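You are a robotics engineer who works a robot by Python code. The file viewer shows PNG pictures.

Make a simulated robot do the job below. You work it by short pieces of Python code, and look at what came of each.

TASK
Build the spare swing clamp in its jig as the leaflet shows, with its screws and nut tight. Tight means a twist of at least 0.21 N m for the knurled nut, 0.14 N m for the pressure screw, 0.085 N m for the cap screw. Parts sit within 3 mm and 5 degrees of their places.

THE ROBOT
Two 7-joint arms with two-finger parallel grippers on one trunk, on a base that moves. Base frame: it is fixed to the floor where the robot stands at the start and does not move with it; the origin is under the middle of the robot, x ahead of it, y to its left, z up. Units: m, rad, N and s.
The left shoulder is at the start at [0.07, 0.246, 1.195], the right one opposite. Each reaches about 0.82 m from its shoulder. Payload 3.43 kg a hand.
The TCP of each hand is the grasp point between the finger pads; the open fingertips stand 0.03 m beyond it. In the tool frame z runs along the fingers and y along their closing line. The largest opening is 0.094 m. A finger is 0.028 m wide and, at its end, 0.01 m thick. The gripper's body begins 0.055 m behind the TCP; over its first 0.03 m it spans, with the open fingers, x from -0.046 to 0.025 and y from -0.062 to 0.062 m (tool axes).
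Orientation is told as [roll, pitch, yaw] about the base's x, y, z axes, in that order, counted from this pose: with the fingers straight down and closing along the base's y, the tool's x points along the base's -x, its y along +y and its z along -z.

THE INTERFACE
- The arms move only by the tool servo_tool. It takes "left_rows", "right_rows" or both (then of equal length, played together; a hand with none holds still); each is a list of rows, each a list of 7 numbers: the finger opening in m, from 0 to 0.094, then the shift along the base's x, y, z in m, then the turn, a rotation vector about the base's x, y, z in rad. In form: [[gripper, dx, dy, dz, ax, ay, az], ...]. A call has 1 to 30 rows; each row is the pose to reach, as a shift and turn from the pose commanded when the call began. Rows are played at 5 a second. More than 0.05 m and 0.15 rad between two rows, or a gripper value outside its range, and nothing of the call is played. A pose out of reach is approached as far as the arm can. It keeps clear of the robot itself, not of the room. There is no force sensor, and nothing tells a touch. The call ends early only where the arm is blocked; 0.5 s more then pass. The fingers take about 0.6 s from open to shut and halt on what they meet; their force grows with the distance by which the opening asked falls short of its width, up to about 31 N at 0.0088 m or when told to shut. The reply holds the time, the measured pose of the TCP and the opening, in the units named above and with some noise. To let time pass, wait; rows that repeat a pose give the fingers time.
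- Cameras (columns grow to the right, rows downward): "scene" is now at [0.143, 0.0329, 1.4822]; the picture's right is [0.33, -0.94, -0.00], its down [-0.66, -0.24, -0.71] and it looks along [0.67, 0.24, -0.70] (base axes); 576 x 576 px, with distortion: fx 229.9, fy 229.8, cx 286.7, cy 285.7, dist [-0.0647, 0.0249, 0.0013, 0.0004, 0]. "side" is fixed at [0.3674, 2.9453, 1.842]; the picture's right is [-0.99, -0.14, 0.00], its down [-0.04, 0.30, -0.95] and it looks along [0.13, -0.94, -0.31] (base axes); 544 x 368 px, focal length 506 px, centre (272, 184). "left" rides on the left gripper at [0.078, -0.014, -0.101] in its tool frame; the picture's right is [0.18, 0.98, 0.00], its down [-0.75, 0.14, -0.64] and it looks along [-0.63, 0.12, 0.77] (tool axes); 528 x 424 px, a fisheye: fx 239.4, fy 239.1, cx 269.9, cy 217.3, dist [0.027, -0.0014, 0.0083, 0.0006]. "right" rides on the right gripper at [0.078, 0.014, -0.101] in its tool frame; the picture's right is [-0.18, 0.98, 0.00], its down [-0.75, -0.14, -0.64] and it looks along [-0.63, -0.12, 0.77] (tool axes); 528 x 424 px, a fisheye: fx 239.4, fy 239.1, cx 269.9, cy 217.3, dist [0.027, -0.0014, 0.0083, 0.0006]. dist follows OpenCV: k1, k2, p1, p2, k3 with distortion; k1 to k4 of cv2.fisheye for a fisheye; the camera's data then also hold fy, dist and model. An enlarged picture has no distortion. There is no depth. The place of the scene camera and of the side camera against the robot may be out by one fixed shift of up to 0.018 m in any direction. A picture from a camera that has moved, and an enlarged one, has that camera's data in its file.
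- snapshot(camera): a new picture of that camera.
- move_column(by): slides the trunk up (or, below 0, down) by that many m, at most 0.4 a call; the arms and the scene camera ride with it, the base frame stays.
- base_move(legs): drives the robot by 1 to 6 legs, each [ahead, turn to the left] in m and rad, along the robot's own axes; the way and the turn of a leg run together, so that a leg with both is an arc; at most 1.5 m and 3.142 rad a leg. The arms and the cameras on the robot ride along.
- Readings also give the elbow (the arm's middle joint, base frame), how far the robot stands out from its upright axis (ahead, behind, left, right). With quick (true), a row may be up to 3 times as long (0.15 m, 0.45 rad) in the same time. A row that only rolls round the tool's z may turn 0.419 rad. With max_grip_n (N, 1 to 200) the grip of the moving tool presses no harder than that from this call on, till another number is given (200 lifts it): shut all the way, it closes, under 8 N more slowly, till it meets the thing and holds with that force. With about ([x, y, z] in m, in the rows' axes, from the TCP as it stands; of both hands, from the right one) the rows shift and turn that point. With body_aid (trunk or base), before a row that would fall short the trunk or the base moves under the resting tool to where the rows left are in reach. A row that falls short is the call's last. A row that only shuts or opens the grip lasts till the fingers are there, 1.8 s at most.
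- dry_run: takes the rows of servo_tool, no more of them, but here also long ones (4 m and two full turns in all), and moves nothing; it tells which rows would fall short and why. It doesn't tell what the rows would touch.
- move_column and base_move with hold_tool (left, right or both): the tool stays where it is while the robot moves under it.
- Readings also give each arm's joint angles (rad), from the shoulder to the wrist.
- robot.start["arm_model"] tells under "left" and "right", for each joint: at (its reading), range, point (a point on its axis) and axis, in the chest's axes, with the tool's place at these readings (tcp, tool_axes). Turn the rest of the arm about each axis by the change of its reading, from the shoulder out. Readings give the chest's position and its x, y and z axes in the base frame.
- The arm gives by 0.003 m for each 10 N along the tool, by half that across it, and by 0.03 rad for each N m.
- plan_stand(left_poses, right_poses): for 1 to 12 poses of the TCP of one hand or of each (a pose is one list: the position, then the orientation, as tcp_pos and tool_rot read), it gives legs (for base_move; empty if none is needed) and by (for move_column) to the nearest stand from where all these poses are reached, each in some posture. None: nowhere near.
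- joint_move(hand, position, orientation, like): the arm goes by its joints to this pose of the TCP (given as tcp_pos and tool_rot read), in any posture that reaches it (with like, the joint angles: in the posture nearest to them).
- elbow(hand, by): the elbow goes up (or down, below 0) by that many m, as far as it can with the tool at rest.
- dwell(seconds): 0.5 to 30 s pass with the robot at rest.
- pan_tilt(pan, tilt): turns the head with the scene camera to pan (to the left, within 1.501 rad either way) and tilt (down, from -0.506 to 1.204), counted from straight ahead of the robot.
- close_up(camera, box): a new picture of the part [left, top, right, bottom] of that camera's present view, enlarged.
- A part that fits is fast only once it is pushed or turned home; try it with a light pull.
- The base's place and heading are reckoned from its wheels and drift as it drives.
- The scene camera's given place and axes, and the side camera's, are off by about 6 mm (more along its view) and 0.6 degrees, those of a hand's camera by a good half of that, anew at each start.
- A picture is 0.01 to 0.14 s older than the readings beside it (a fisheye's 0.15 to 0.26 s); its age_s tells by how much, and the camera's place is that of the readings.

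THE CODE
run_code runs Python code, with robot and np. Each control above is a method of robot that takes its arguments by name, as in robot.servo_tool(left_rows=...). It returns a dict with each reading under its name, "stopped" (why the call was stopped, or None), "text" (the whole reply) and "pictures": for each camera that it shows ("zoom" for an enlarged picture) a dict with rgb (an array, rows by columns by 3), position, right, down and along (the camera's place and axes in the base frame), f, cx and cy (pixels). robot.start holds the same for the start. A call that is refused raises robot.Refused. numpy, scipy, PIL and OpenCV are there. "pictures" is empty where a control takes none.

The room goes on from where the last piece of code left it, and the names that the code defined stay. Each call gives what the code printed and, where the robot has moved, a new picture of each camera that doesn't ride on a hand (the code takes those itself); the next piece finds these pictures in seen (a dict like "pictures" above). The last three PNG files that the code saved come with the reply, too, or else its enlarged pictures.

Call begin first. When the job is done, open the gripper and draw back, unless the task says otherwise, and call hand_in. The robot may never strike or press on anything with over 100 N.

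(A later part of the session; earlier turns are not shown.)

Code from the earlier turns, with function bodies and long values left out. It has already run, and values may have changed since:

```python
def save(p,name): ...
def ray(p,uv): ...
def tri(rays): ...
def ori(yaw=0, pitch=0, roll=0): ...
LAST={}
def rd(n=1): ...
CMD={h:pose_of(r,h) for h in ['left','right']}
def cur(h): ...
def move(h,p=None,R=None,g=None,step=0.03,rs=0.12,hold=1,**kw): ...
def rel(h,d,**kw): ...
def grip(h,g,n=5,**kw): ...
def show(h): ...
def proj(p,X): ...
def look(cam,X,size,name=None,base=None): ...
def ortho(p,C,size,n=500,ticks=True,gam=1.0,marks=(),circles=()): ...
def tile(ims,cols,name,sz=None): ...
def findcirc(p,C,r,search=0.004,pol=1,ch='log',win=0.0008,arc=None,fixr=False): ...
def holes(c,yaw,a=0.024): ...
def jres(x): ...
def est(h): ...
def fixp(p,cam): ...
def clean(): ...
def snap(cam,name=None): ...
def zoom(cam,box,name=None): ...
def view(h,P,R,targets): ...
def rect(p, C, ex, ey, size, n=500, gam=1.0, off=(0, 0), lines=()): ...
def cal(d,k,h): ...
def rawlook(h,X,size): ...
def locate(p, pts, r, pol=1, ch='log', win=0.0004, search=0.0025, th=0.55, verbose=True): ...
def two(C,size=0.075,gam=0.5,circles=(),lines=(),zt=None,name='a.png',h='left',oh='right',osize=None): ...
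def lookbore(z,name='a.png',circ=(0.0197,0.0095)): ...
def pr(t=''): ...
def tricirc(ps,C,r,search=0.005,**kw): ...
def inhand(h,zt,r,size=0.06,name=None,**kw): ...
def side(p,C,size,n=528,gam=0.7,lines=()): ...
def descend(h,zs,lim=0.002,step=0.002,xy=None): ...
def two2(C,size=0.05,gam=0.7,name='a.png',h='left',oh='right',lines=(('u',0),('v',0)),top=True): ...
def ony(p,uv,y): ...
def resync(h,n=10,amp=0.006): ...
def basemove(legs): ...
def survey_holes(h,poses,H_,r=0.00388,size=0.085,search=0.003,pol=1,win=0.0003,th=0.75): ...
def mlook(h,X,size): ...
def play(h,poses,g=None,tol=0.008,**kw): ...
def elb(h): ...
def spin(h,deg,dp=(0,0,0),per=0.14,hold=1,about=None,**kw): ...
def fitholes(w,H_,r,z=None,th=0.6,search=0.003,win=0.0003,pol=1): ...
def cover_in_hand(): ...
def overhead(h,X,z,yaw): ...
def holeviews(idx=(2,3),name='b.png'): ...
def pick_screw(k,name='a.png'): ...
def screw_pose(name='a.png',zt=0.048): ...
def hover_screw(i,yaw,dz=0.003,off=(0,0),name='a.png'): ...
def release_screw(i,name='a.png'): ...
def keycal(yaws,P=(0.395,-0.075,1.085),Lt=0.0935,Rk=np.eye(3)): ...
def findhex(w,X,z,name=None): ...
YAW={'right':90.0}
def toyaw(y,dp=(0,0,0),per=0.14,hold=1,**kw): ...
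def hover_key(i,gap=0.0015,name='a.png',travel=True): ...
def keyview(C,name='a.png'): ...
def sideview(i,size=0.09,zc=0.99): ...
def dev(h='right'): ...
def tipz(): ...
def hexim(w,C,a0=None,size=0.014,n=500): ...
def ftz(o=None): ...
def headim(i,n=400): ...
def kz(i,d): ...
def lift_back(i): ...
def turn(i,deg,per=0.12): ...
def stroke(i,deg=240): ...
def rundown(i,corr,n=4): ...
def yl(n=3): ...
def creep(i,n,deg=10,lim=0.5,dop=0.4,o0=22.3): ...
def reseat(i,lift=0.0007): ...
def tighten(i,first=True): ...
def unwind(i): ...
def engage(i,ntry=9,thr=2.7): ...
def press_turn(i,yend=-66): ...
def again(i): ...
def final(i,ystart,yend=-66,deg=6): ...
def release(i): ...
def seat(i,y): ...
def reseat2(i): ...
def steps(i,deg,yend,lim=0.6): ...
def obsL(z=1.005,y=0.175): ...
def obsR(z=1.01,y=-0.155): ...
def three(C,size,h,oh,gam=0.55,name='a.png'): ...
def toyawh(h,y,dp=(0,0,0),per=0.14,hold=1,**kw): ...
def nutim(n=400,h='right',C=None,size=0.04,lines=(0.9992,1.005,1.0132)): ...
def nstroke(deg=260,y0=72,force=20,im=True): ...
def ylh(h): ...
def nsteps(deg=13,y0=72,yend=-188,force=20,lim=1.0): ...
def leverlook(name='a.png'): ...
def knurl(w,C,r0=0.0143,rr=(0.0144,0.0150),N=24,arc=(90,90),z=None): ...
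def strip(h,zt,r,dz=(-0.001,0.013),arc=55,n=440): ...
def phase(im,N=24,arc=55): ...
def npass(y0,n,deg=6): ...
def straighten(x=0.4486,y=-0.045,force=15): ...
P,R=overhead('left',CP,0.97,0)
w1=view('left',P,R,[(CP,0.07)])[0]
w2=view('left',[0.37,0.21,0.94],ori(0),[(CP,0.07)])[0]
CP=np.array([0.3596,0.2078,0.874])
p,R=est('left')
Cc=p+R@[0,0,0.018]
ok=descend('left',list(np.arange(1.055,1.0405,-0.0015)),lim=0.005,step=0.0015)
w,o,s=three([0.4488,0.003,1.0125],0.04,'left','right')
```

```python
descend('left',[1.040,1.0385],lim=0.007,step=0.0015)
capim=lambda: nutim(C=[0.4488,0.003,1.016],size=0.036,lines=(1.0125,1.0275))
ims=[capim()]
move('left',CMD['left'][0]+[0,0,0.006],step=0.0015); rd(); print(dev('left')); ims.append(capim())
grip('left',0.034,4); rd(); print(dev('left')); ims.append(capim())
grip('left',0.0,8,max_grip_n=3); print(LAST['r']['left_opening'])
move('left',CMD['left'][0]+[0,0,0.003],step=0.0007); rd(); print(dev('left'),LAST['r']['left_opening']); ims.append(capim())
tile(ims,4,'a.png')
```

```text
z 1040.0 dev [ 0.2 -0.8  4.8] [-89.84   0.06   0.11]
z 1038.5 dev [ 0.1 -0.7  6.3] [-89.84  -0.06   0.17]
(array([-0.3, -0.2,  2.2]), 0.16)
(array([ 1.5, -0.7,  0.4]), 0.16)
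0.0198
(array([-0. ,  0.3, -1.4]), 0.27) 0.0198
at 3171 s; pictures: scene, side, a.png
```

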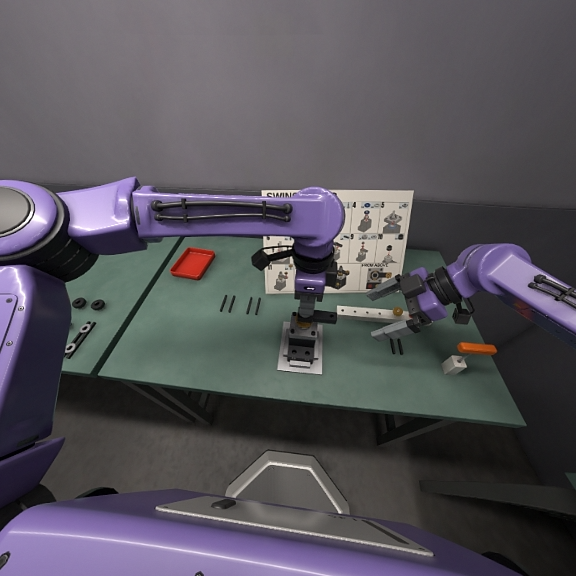

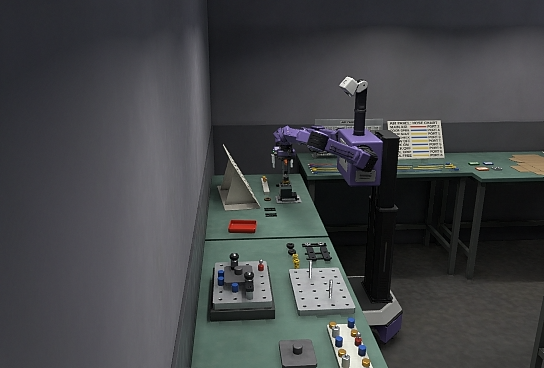

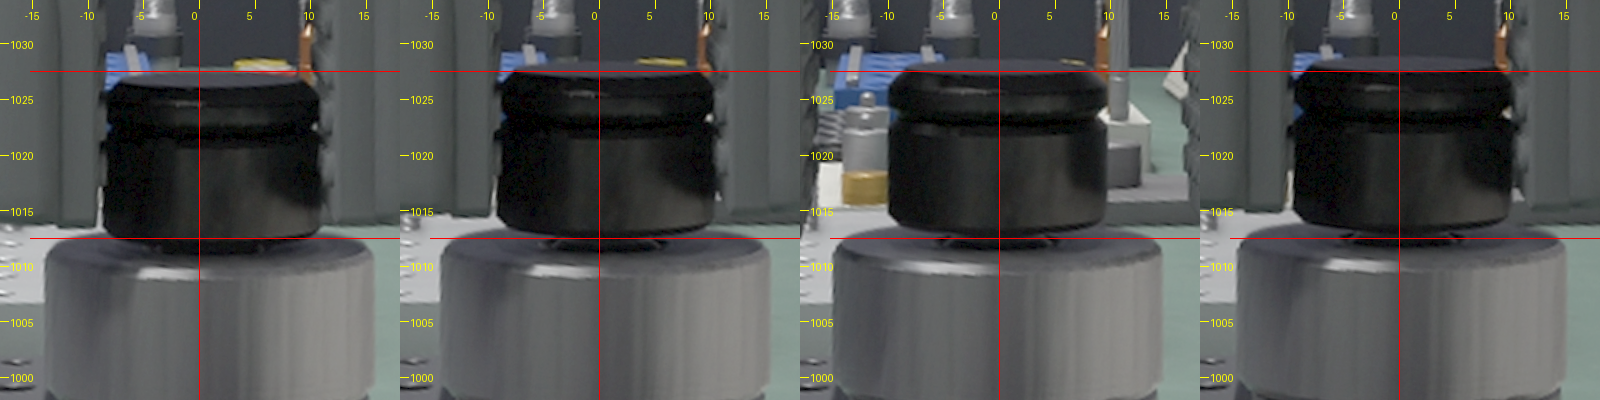

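```python
move('left',CMD['left'][0]+[0,0,-0.003],step=0.001); grip('left',0.036,4,max_grip_n=200); rd(); im=capim()
move('left',[0.4488,0.003,1.095],step=0.012)
move('left',[0.40,0.17,1.095],step=0.02); move('left',[0.37,0.16,1.08],ori(-65,-42),g=0.094,step=0.02,rs=0.1); move('left',[0.37,0.125,1.025],step=0.015); show('left')
move('right',[0.45,-0.20,1.08],step=0.02); move('right',[0.48,-0.24,1.06],ori(45),step=0.02,rs=0.1); resync('right',8)
RK=np.array([0.553,-0.30,0.895])
P,R=overhead('right',RK,0.99,90); print(P)
w1=view('right',P,R,[(RK,0.15)])[0]; show('right')
w2=view('right',[0.52,-0.29,0.99],ori(0,-20),[(RK,0.15)])[0]; show('right')
tile([ortho(w1,RK,0.13,780,gam=0.7),rect(w2,RK,[0,-1,0],[0,0,1],0.13,780,gam=0.7,off=(0.3,0.895))],2,'a.png'); save(im,'b.png')
```

```text
Traceback (most recent call last):
  File "code211", line 3, in <module>
    move('left',[0.40,0.17,1.095],step=0.02); move('left',[0.37,0.16,1.08],ori(-65,-42),g=0.094,step=0.02,rs=0.1); move('left',[0.37,0.125,1.025],step=0.015); show('left')
                                                                                                                   ~~~~^^^^^^^^^^^^^^^^^^^^^^^^^^^^^^^^^^^^^^
  File "code9", line 29, in move
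    return play(h,ps,g,**kw)
  File "code81", line 7, in play
    if 'every row is in reach' not in t: raise RuntimeError('dry run: '+t)
                                         ^^^^^^^^^^^^^^^^^^^^^^^^^^^^^^^^^
RuntimeError: dry run: left hand would fall short: row 5, 6 (row 5: joint 4 at its end (1 is at the shoulder); short by 0.007 m and 0.0 rad; the last pose is in reach with the trunk moved by -0.05 m; with body_aid the robot looks for a place from which the rows are in reach)
at 3180 s; pictures: scene, side, 6336_zoom.png
```

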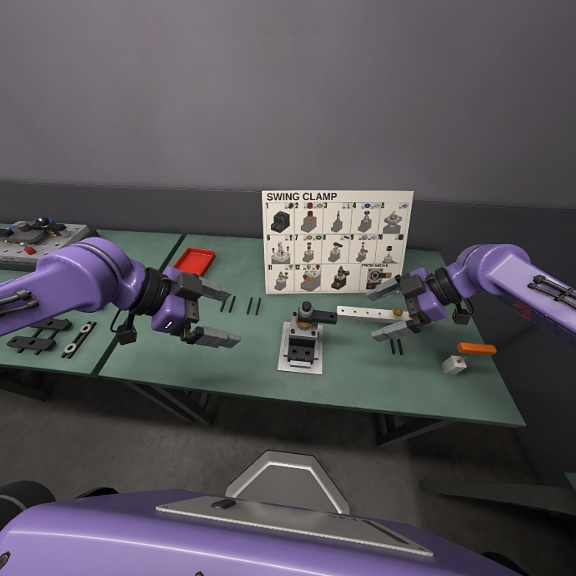

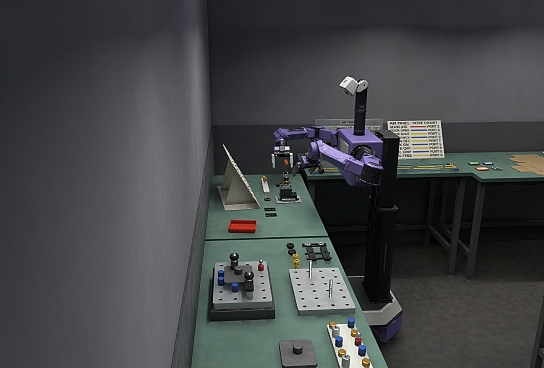

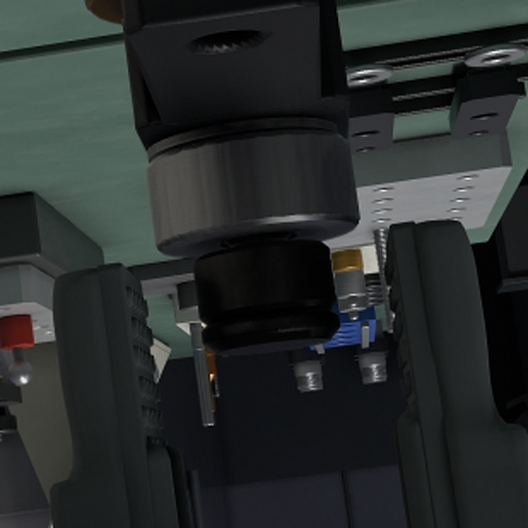

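```python
move('left',[0.45,0.18,1.08],ori(-90,-42),step=0.02,rs=0.1); move('left',[0.515,0.14,1.06],ori(-110,-42),step=0.02,rs=0.1); move('left',[0.515,0.135,1.025],step=0.015); show('left')
move('right',[0.45,-0.20,1.08],step=0.02); move('right',[0.48,-0.24,1.06],ori(45),step=0.02,rs=0.1); resync('right',8)
RK=np.array([0.553,-0.30,0.895])
P,R=overhead('right',RK,0.99,90); print(P)
w1=view('right',P,R,[(RK,0.15)])[0]; show('right')
w2=view('right',[0.52,-0.29,0.99],ori(0),[(RK,0.15)])[0]; show('right')
tile([ortho(w1,RK,0.13,780,gam=0.7),rect(w2,RK,[0,-1,0],[0,0,1],0.13,780,gam=0.7,off=(0.3,0.895))],2,'a.png')
```

```text
left at [0.5159 0.1343 1.0243] ypr [-110.01  -41.94   -0.11] open 0.0939 | meas-cmd mm [ 0.9 -0.7 -0.7] q [1.744, 0.808, 1.375, 1.525, -0.276, -1.55, -0.904]
right resync [-0.16 -0.56  0.02] [ 0.01  0.26 -1.51] [0.53 0.59 0.54]
[ 0.5646 -0.2247  0.99  ]
right at [ 0.5639 -0.224   0.99  ] ypr [89.9   0.    0.17] open 0.094 | meas-cmd mm [-0.7  0.7  0. ] q [1.489, 0.805, 1.745, 1.536, -0.925, -2.08, -0.122]
right at [ 0.52   -0.2898  0.9902] ypr [ 0.17 -0.23 -0.06] open 0.094 | meas-cmd mm [0.  0.2 0.2] q [1.775, 1.066, 1.384, 1.747, -0.878, -1.878, 1.285]
at 3202 s; pictures: scene, side, a.png
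```

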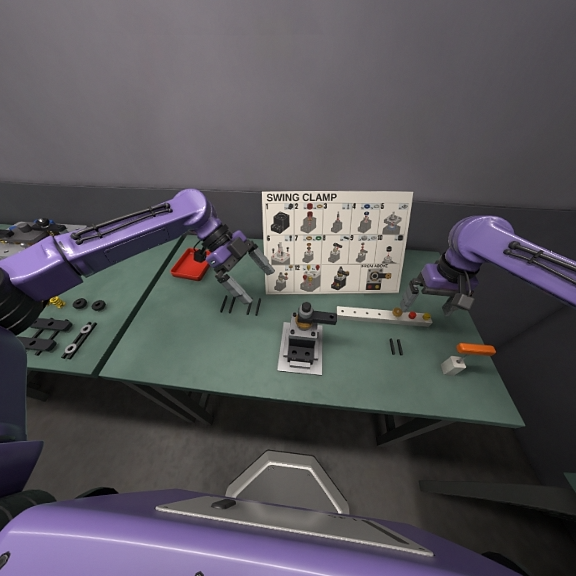

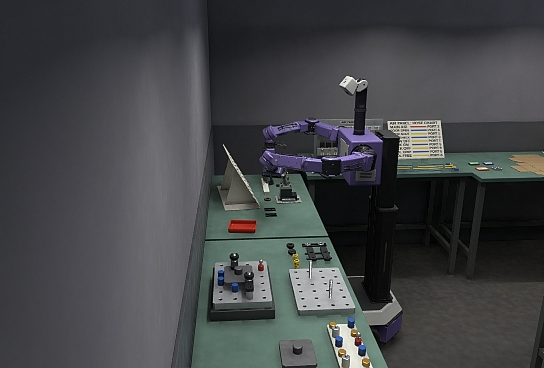

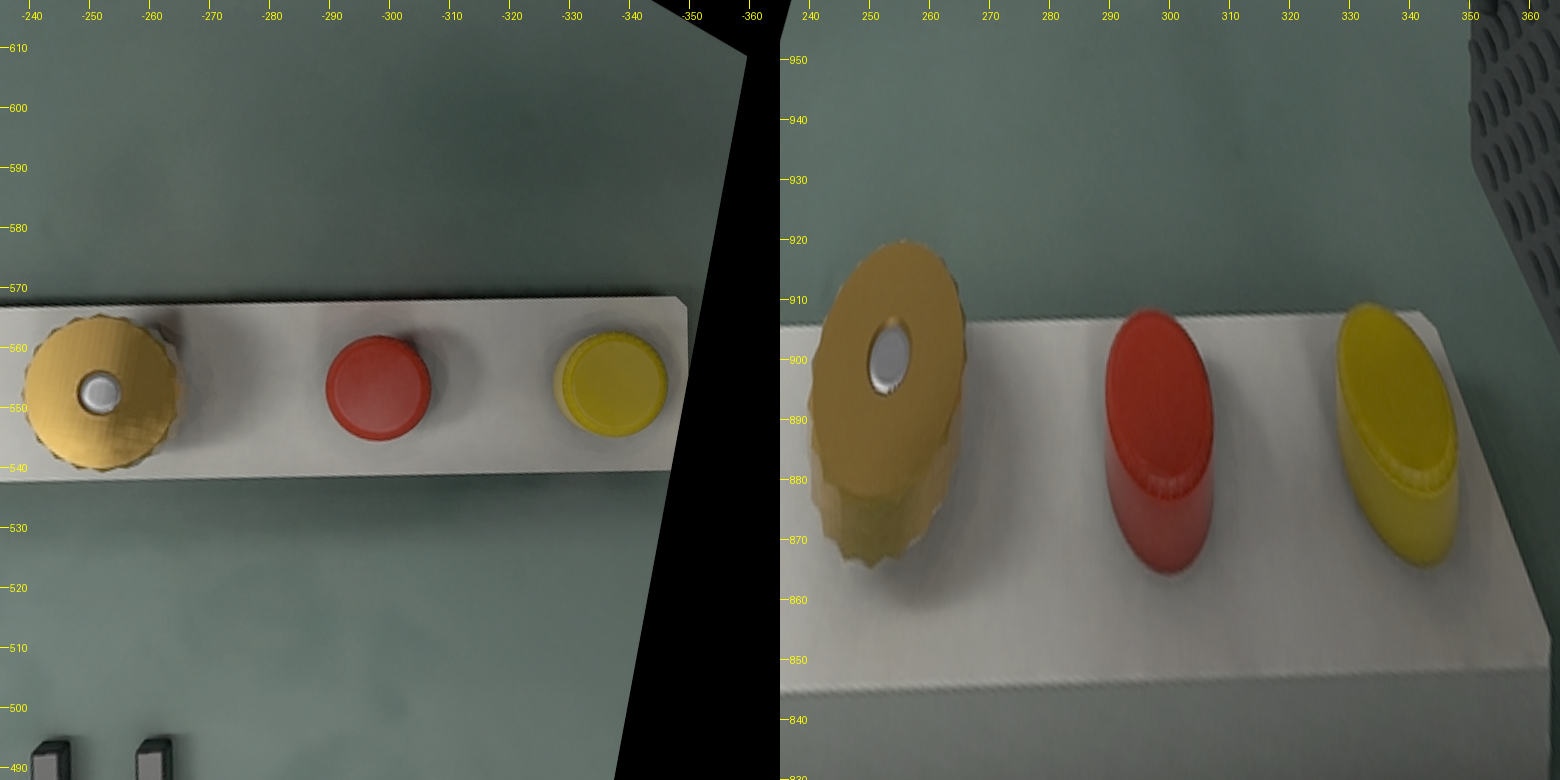

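```python
def tri2(C,r,ch,pol,ws):
    C=np.array(C,float)
    for it in range(2):
        fs=[findcirc(w_,C,r,0.003,pol=pol,ch=ch) for w_ in ws]
        X,res=tri([ray(w_,f_['uv']) for w_,f_ in zip(ws,fs)]); C=X
    print(X,np.round(res,5),[round(f_['r']*1e3,2) for f_ in fs],[round(f_['inl'],2) for f_ in fs]); return X
PS=tri2([0.5524,-0.253,0.900],0.0034,'rg',1,[w1,w2])
def pt(w_,X): return ray(w_,proj(w_,np.array(X))[0])
print(tri([pt(w1,[0.5524,-0.2518,0.895]),pt(w2,[0.553,-0.2533,0.9005])]))
print(tri([pt(w1,[0.5531,-0.2982,0.895]),pt(w2,[0.553,-0.2982,0.8945])]))
PS=np.array([0.5524,-0.2531,0.9005])
move('right',[PS[0],PS[1],0.97],ori(90),g=0.044,step=0.02); YAW['right']=90
move('right',[PS[0],PS[1],0.938],step=0.01); rd(); show('right')
w=look('right',PS,0.06); tile([ortho(w,PS,0.05,528,marks=[CMD['right'][0]],gam=0.7),side(w,PS,0.05),w],3,'a.png')
```

```text
[ 0.5525 -0.2534  0.9013] [0. 0.] [np.float64(3.2), np.float64(3.21)] [0.99, 0.98]
(array([ 0.5524, -0.2534,  0.9015]), [7.702037650218474e-06, 7.70203765034705e-06])
(array([ 0.5531, -0.2982,  0.8943]), [1.181492269379018e-05, 1.181492269381954e-05])
right at [ 0.5528 -0.2527  0.9377] ypr [89.84  0.06  0.11] open 0.0446 | meas-cmd mm [ 0.4  0.4 -0.3] q [1.595, 0.901, 1.459, 1.595, -0.998, -1.789, -0.302]
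at 3208 s; pictures: scene, side, a.png
```

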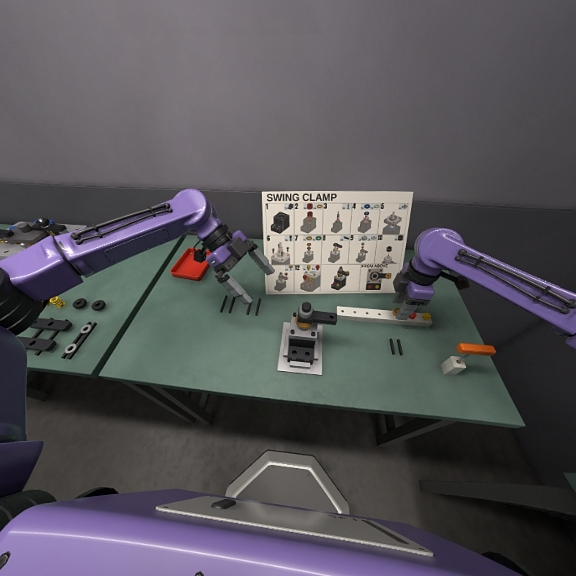

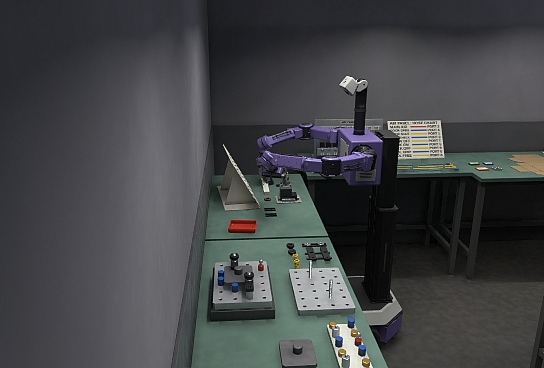

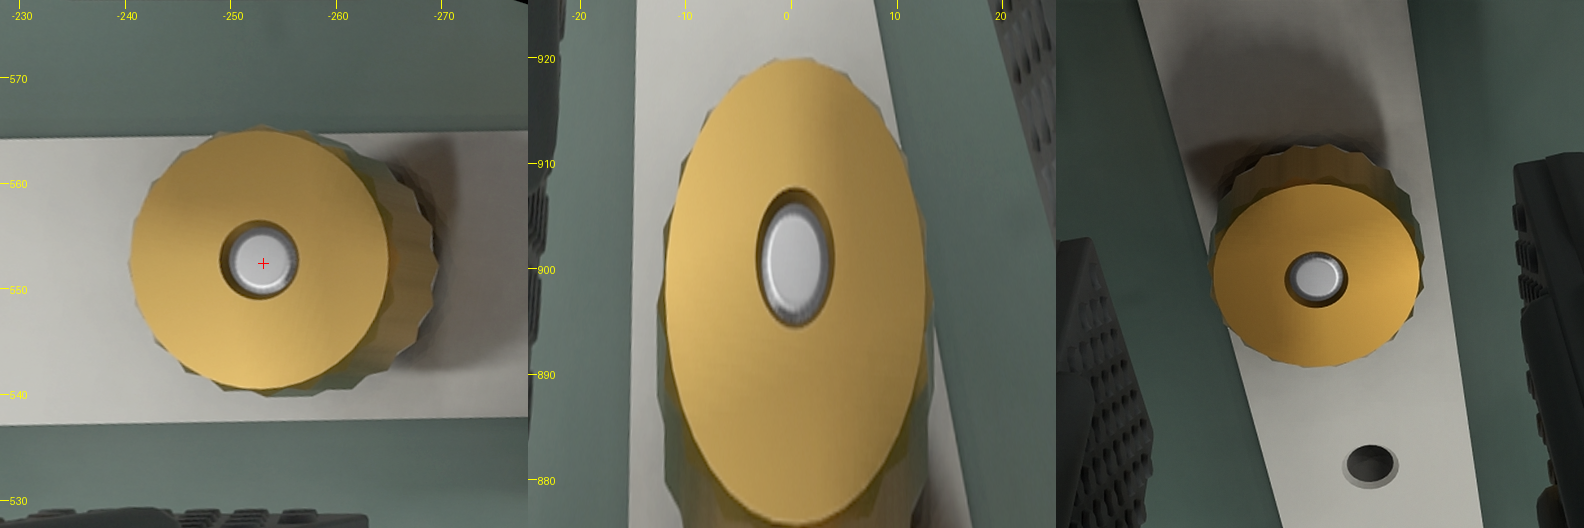

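```python
move('right',[0.5526,-0.2532,0.926],step=0.006); descend('right',[0.9215],lim=0.003,step=0.003)
grip('right',0.0,6,max_grip_n=20); print(LAST['r']['right_opening'])
rel('right',(0,0,0.045),step=0.005); rd(); print(LAST['r']['right_opening'],dev('right'))
p,R=est('right'); Cc=p+R@[0,0,0.0202]; w=look('right',Cc+[0,0,-0.01],0.07); s=look('scene',Cc+[0,0,-0.02],0.1)
tile([ortho(w,Cc,0.05,528,marks=[p],gam=0.6),side(w,Cc+[0,0,-0.015],0.06),side(s,Cc+[0,0,-0.015],0.06)],3,'b.png')
assert 0.022<LAST['r']['right_opening']<0.028
PH=np.array([0.449,-0.0548,0.9962])
move('right',[0.50,-0.2,1.09],step=0.02); move('right',[PH[0],PH[1],1.09],step=0.02); move('right',[PH[0],PH[1],1.065],step=0.008); rd(); show('right')
w,o,s=three(PH+[0,0,0.012],0.06,'right','left')
```

```text
z 921.5 dev [ 0.7 -1.2 -0.8] [89.84  0.06  0.06]
0.0251
0.0251 (array([ 0.2, -0.6, -0.7]), -0.05)
right at [ 0.4502 -0.0554  1.064 ] ypr [89.95  0.06 -0.17] open 0.0251 | meas-cmd mm [ 1.2 -0.6 -1. ] q [1.937, 0.555, 1.452, 1.826, -0.639, -1.908, 0.314]
at 3221 s; pictures: scene, side, b.png, a.png
```

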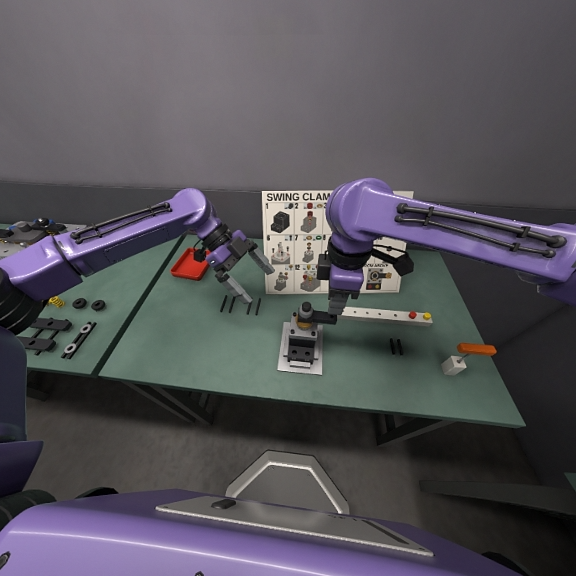

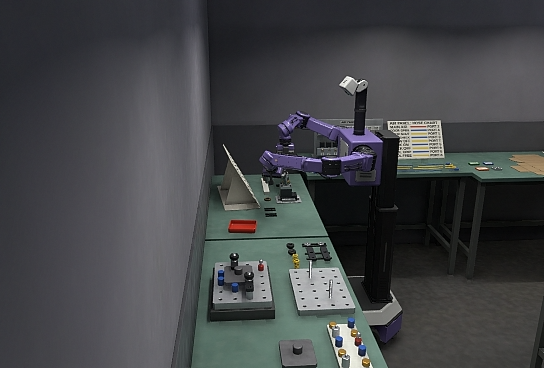

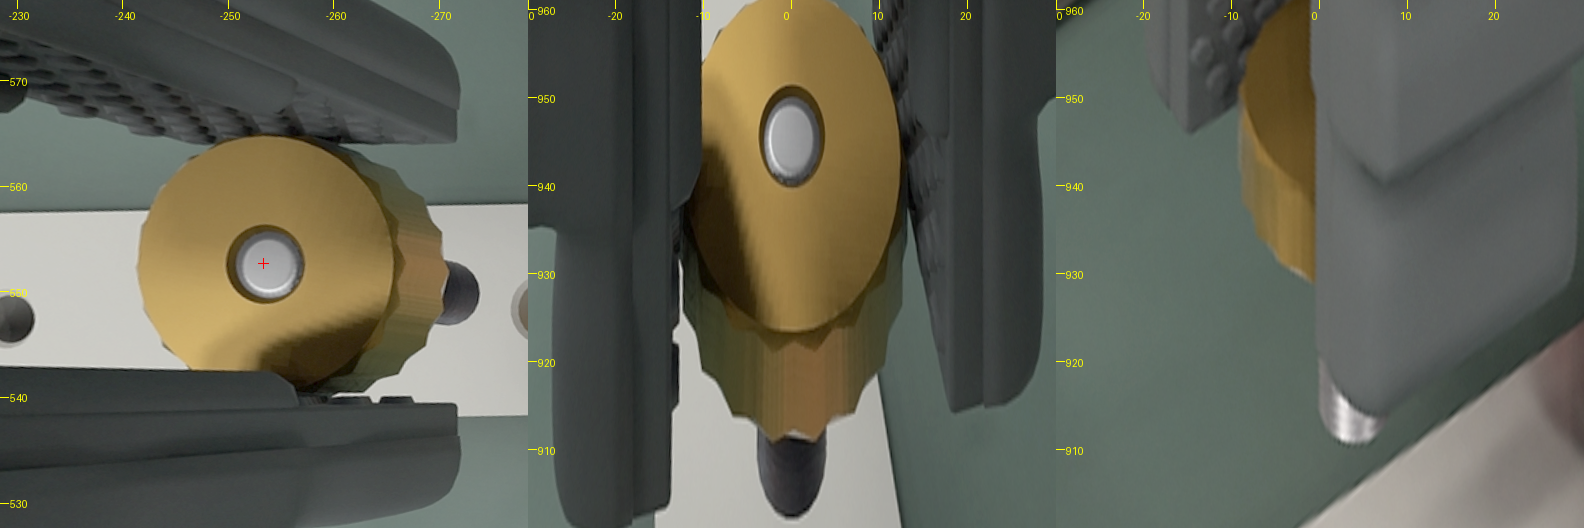

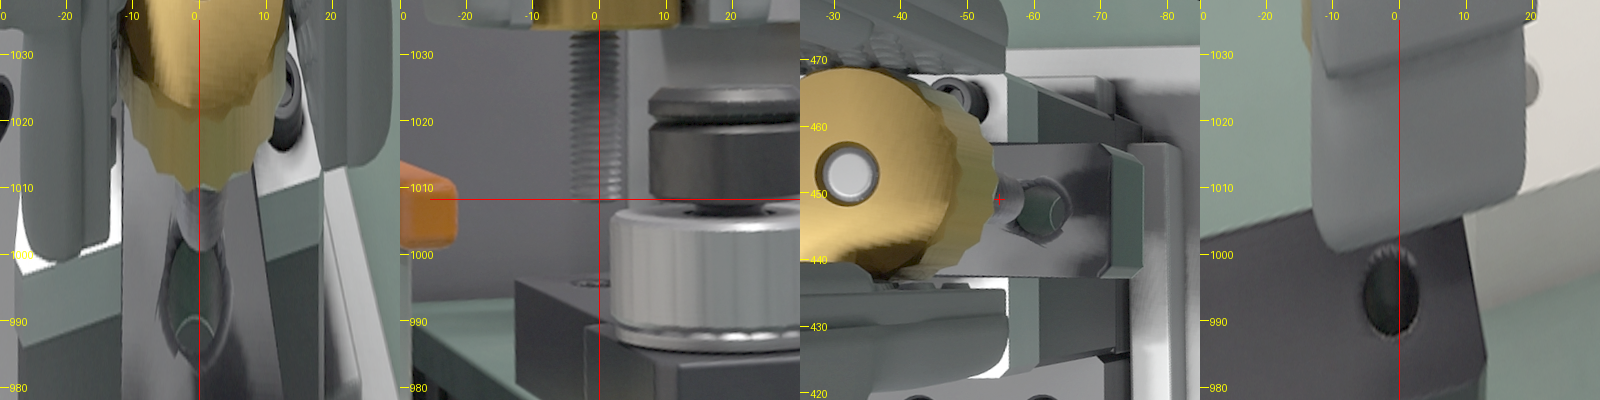

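```python
move('right',[PH[0],PH[1],1.0555],step=0.003); rd(); show('right')
w,o=two2(PH,0.022,gam=0.5,h='right',oh='left')
```

```text
right at [ 0.4484 -0.055   1.0552] ypr [89.95  0.06 -0.17] open 0.0251 | meas-cmd mm [-0.6 -0.2 -0.3] q [1.923, 0.557, 1.445, 1.836, -0.665, -1.888, 0.309]
at 3223 s; pictures: scene, side, a.png
```

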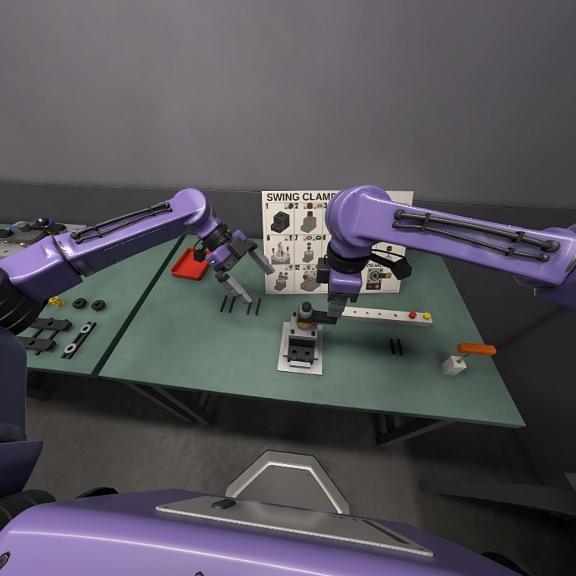

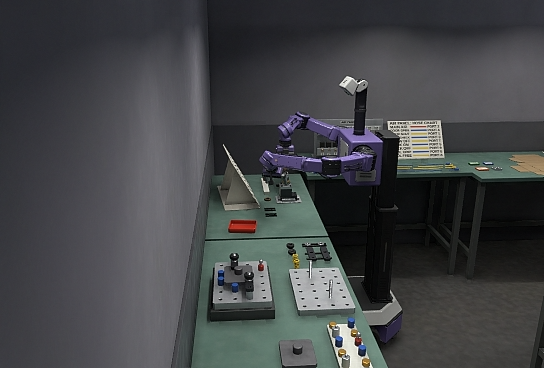

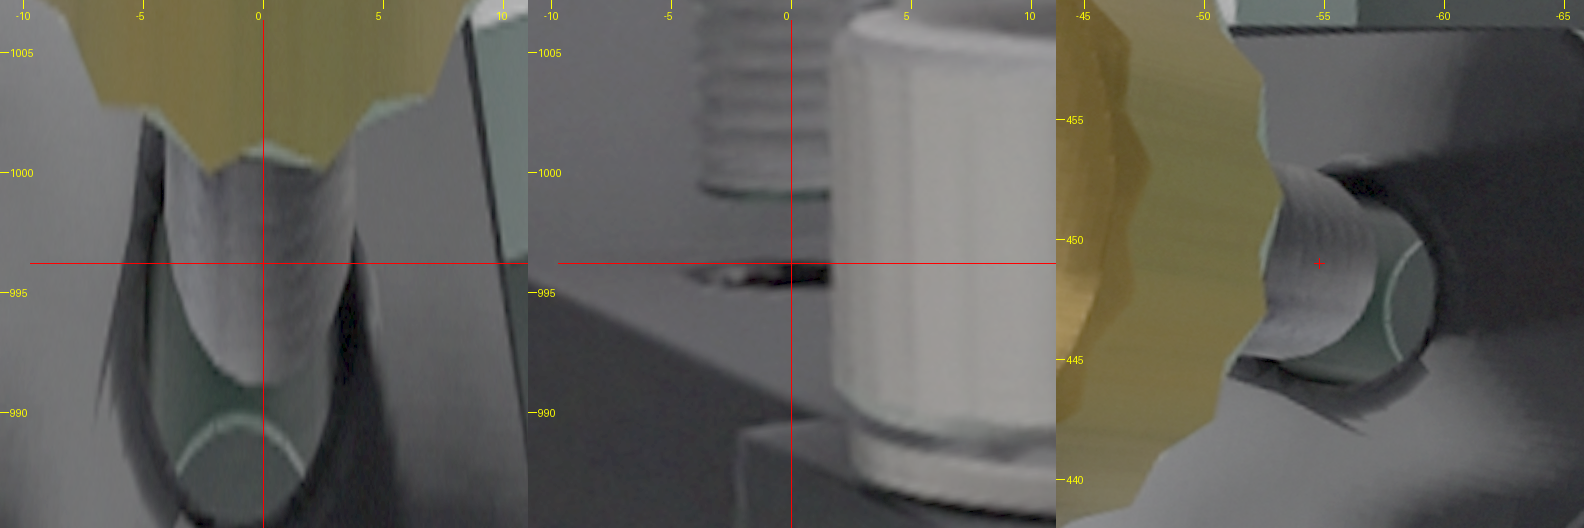

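```python
rel('right',(-0.0005,-0.0006,0),step=0.002); PP=CMD['right'][0][:2].copy()
ok=descend('right',list(np.arange(1.0525,1.026,-0.0015)),lim=0.0019,step=0.0015); print(ok)
w,o,s=three(PH+[0,0,0.008],0.05,'right','left')
```

```text
z 1052.5 dev [ 0.3 -0.3 -0.1] [89.95  0.06 -0.17]
z 1051.0 dev [0.4 0.2 0.2] [89.95  0.06 -0.17]
z 1049.5 dev [ 0.3 -0.5 -1.3] [89.95  0.06 -0.17]
z 1048.0 dev [-1.  -0.7  0. ] [89.95  0.06 -0.17]
z 1046.5 dev [-0.   1.8 -0.1] [89.95  0.06 -0.17]
z 1045.0 dev [-1.2  0.1 -1.1] [89.95  0.06 -0.17]
z 1043.5 dev [-1.   0.4 -0.9] [89.95  0.06 -0.17]
z 1042.0 dev [-0.8  0.6  0.4] [89.95  0.06 -0.17]
z 1040.5 dev [ 0.2 -0.5 -0.9] [89.95  0.06 -0.17]
z 1039.0 dev [-0.   0.4 -0.6] [89.95  0.06 -0.17]
z 1037.5 dev [ 0.6 -0.2 -0.4] [89.95  0.06 -0.17]
z 1036.0 dev [ 0.3  0.2 -0.3] [89.95  0.06 -0.17]
z 1034.5 dev [ 0.   0.2 -0.8] [89.95  0.06 -0.17]
z 1033.0 dev [ 0.8 -0.3  0.2] [89.95  0.06 -0.17]
z 1031.5 dev [ 0.1 -0.4  0. ] [89.95  0.06 -0.17]
z 1030.0 dev [ 0.1 -0.6  1.3] [89.95  0.06 -0.17]
z 1028.5 dev [-0.7 -0.1  2.5] [89.9   0.06 -0.29]
False
at 3242 s; pictures: scene, side, a.png
```

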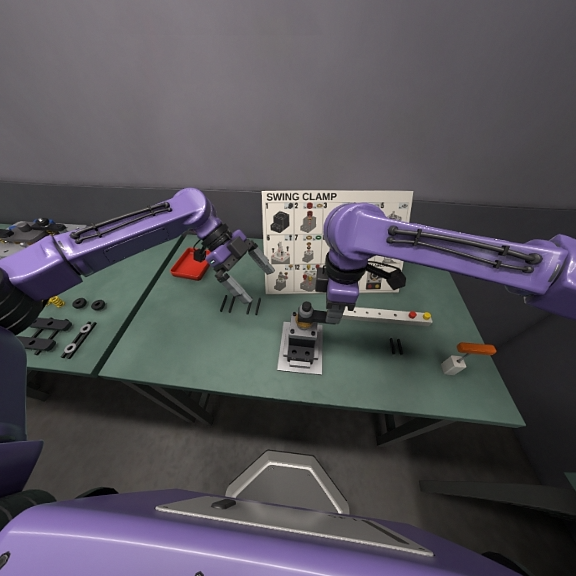

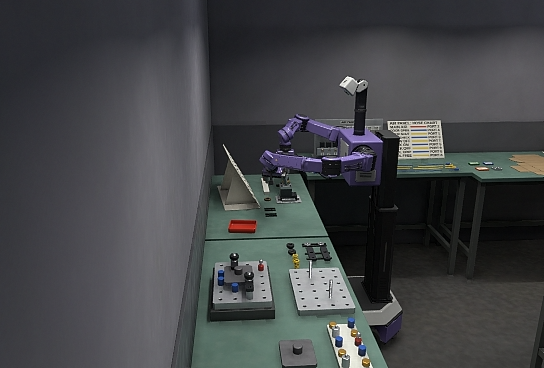

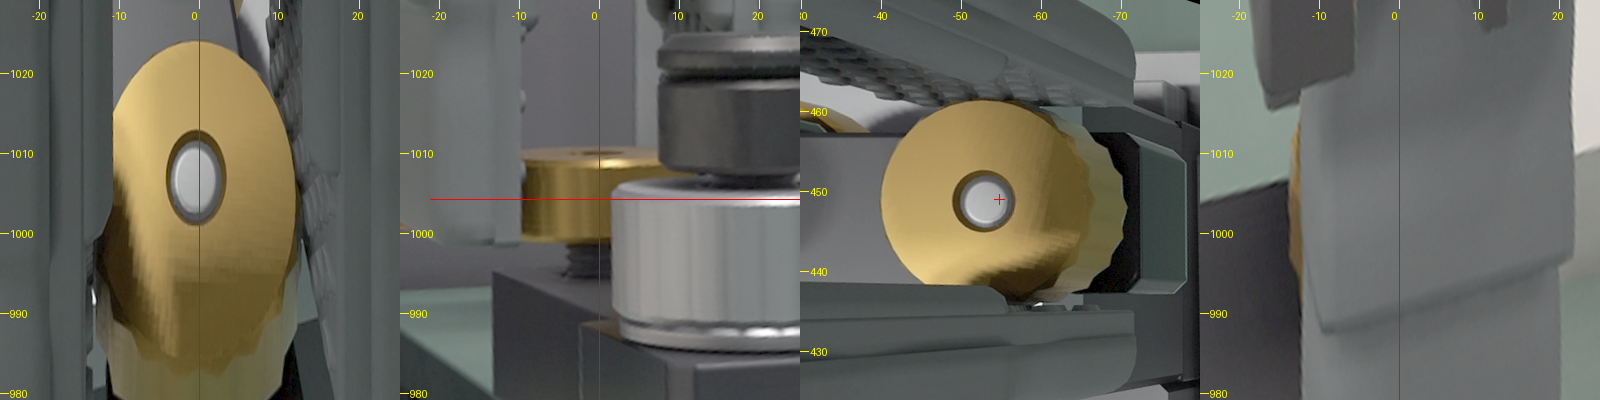

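```python
def psim(n=400): return nutim(n=n,h='left',C=[PP[0],PP[1],1.002],size=0.032,lines=(0.9955,))
rel('right',(0,0,0.0012),step=0.002); ims=[psim()]
toyaw(-60,dp=(0,0,-0.00125*150/360),per=0.1); rd(); print(dev(),LAST['r']['right_opening'])
grip('right',0.038,4); PZ={'z':CMD['right'][0][2]+0.0025}
move('right',[PP[0],PP[1],PZ['z']],step=0.002); toyaw(70); ims.append(psim())
def pstroke(deg=255,y0=195,force=15):
    toyaw(y0,per=0.14); grip('right',0.0,5,max_grip_n=force); o=LAST['r']['right_opening']
    PZ['z']-=0.00125*deg/360
    toyaw(y0-deg,dp=(0,0,-0.00125*deg/360),per=0.12); rd(); print('stroke',o,dev(),LAST['r']['right_opening'],LAST['r']['right_joint angles'][6],'z %.4f'%PZ['z'])
    grip('right',0.038,4); toyaw(70); return psim()
ims+=[pstroke() for k in range(2)]
tile(ims,4,'a.png')
```

```text
(array([-0.5, -1.1,  0.9]), 0.13) 0.0252
stroke 0.0245 (array([ 0.7,  1. , -0.4]), 0.24) 0.0245 2.529 z 1.0308
stroke 0.0254 (array([ 0.3, -0.1, -0.6]), -0.05) 0.0252 2.546 z 1.0299
at 3293 s; pictures: scene, side, a.png
```

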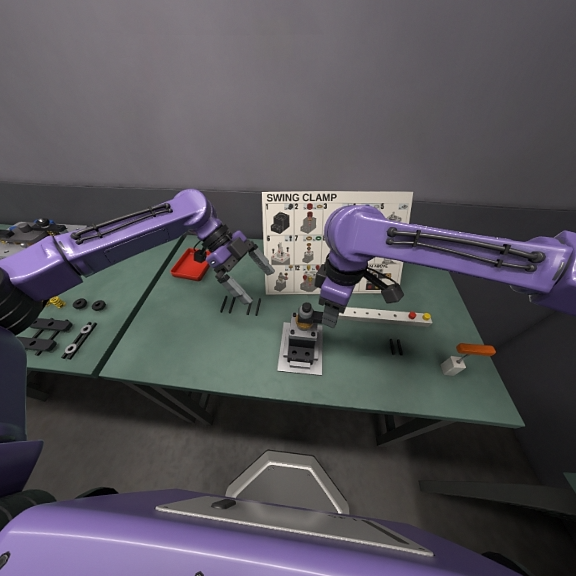

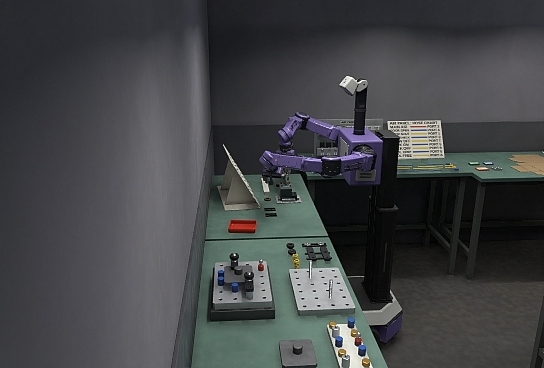

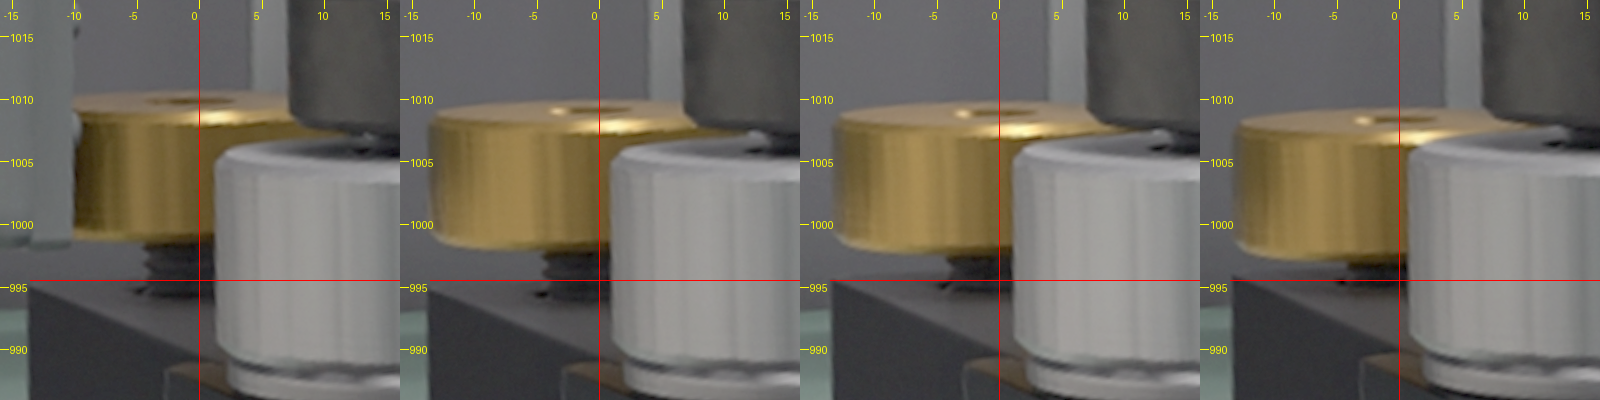

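```python
ims=[pstroke() for k in range(2)]
def ppass(y0,n,deg=10,force=20,feed=True):
    toyaw(y0,per=0.14); grip('right',0.0,5,max_grip_n=force); out=[]
    for k in range(n):
        dz=-0.00125*deg/360*feed; PZ['z']+=dz
        toyaw(YAW['right']-deg,dp=(0,0,dz),per=0.07); a1=dev()[1]; a,o=ylh('right'); out.append('%.0f:%.2f/%.2f/%.1f'%(YAW['right'],a1,a,o))
    print(' '.join(out)); print(dev(),PZ)
    grip('right',0.038,4)
ppass(195,25); toyaw(70); ims.append(psim()); tile(ims,3,'a.png')
```

```text
stroke 0.0246 (array([0.8, 0.7, 0.5]), 0.13) 0.0246 2.536 z 1.0290
stroke 0.0254 (array([-0.5,  0.5, -0.2]), 0.18) 0.0253 2.539 z 1.0281
185:-0.10/-0.10/24.7 175:0.22/0.22/24.7 165:0.18/0.18/24.7 155:0.33/0.21/24.6 145:0.36/0.24/24.6 135:0.22/0.22/24.6 125:0.13/0.13/24.6 115:0.05/0.05/24.6 105:0.25/0.25/24.6 95:0.23/0.23/24.6 85:0.08/0.08/24.6 75:0.23/0.23/24.6 65:0.32/0.32/24.6 55:0.29/0.29/24.6 45:0.15/0.15/24.6 35:0.01/-0.05/24.6 25:-0.13/-0.13/24.6 15:0.30/0.30/24.6 5:0.27/0.27/24.6 -5:0.02/0.02/24.6 -15:0.16/0.16/24.6 -25:0.31/0.31/24.6 -35:0.28/0.11/24.6 -45:-0.03/-0.03/24.6 -55:-0.00/-0.00/24.6
(array([-0.3,  0.1,  0.5]), -0.0) {'z': np.float64(1.027269444444446)}
at 3383 s; pictures: scene, side, a.png
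```

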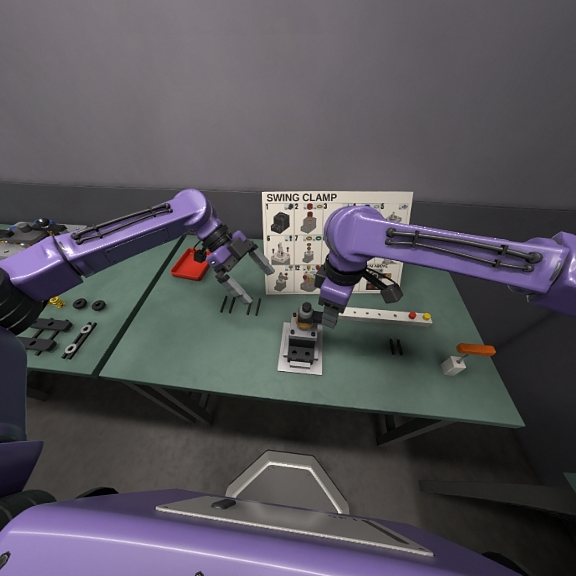

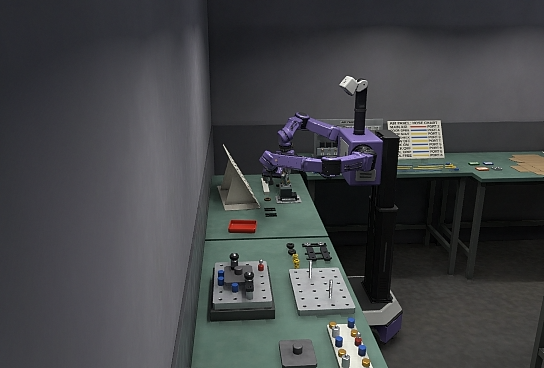

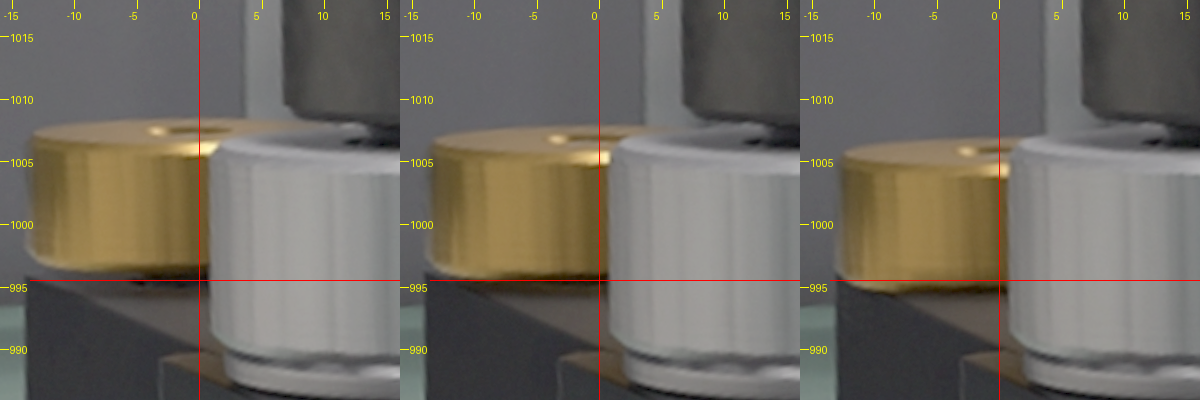

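```python
ppass(195,36,deg=7,force=200,feed=False); toyaw(70); save(psim(),'a.png')
```

```text
188:0.46/0.34/24.6 181:0.18/0.18/24.5 174:0.42/0.30/24.5 167:0.48/0.30/24.5 160:0.37/0.31/24.5 153:0.90/0.78/24.9 146:0.28/0.28/24.9 139:0.17/0.06/24.6 132:0.58/0.47/24.3 125:0.65/0.65/25.0 118:0.49/0.37/25.0 111:0.33/0.21/24.5 104:0.57/0.45/24.3 97:0.80/0.86/24.4 90:0.81/0.76/25.0 83:0.14/0.14/24.9 76:0.37/0.32/24.5 69:0.84/0.73/24.6 62:0.85/0.62/24.9 55:0.52/0.52/25.0 48:-0.10/-0.10/24.4 41:0.88/0.77/24.2 34:0.89/1.01/24.7 27:0.39/0.39/24.9 20:0.05/0.23/24.6 13:0.41/0.41/24.6 6:0.88/0.76/24.1 -1:0.48/0.37/24.8 -8:0.49/0.38/24.8 -15:0.16/-0.01/24.4 -22:0.92/0.80/24.3 -29:0.52/0.35/24.8 -36:0.53/0.53/25.1 -43:0.54/0.37/24.9 -50:0.55/0.44/24.4 -57:0.79/0.68/24.9
(array([-1.4, -1.7, -0.6]), 0.68) {'z': np.float64(1.027269444444446)}
at 3441 s; pictures: scene, side, a.png
```

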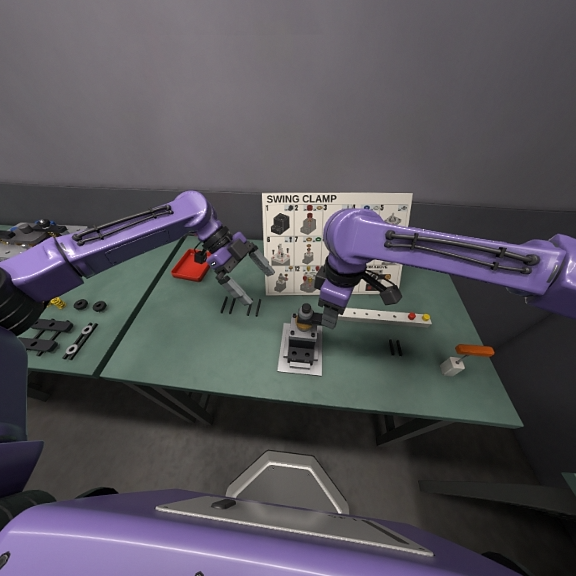

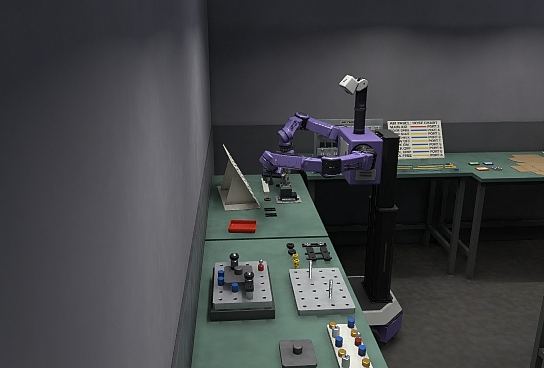

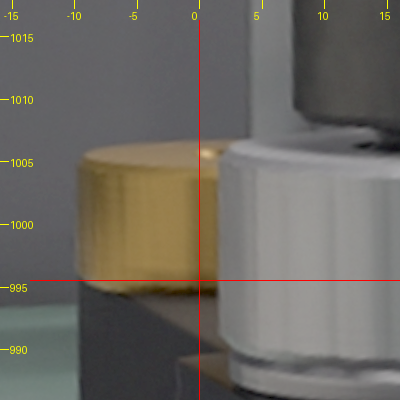

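```python
toyaw(90); move('right',[0.4488,PP[1],1.029],g=0.044,step=0.002); grip('right',0.0,8,max_grip_n=12); rd(); print(dev(),LAST['r']['right_opening'])
grip('right',0.044,4); move('right',[0.4488,PP[1],1.09],step=0.012)
P,R=overhead('right',[0.43,-0.02,0],1.09,0); print(P)
move('right',[P[0]-0.01,P[1],1.09],step=0.02); toyaw(0); rd(); b=snap('right'); w=look('right',[0.44,-0.018,0.9965],0.15,base=b); show('right')
w2=look('right',[0.40,0.003,0.90],0.08,base=b)
tile([ortho(w,[0.44,-0.018,0.9965],0.12,780,gam=0.55),ortho(w2,[0.40,0.003,0.90],0.08,780,gam=0.55)],2,'a.png')
```

```text
(array([0.9, 0.7, 1.2]), -0.05) 0.0255
[ 0.5053 -0.0316  1.09  ]
right at [ 0.496  -0.0308  1.0902] ypr [0.   0.11 0.06] open 0.0444 | meas-cmd mm [0.7 0.9 0.2] q [2.199, 0.339, 1.133, 1.566, -0.457, -1.691, 1.574]
at 3453 s; pictures: scene, side, a.png
```

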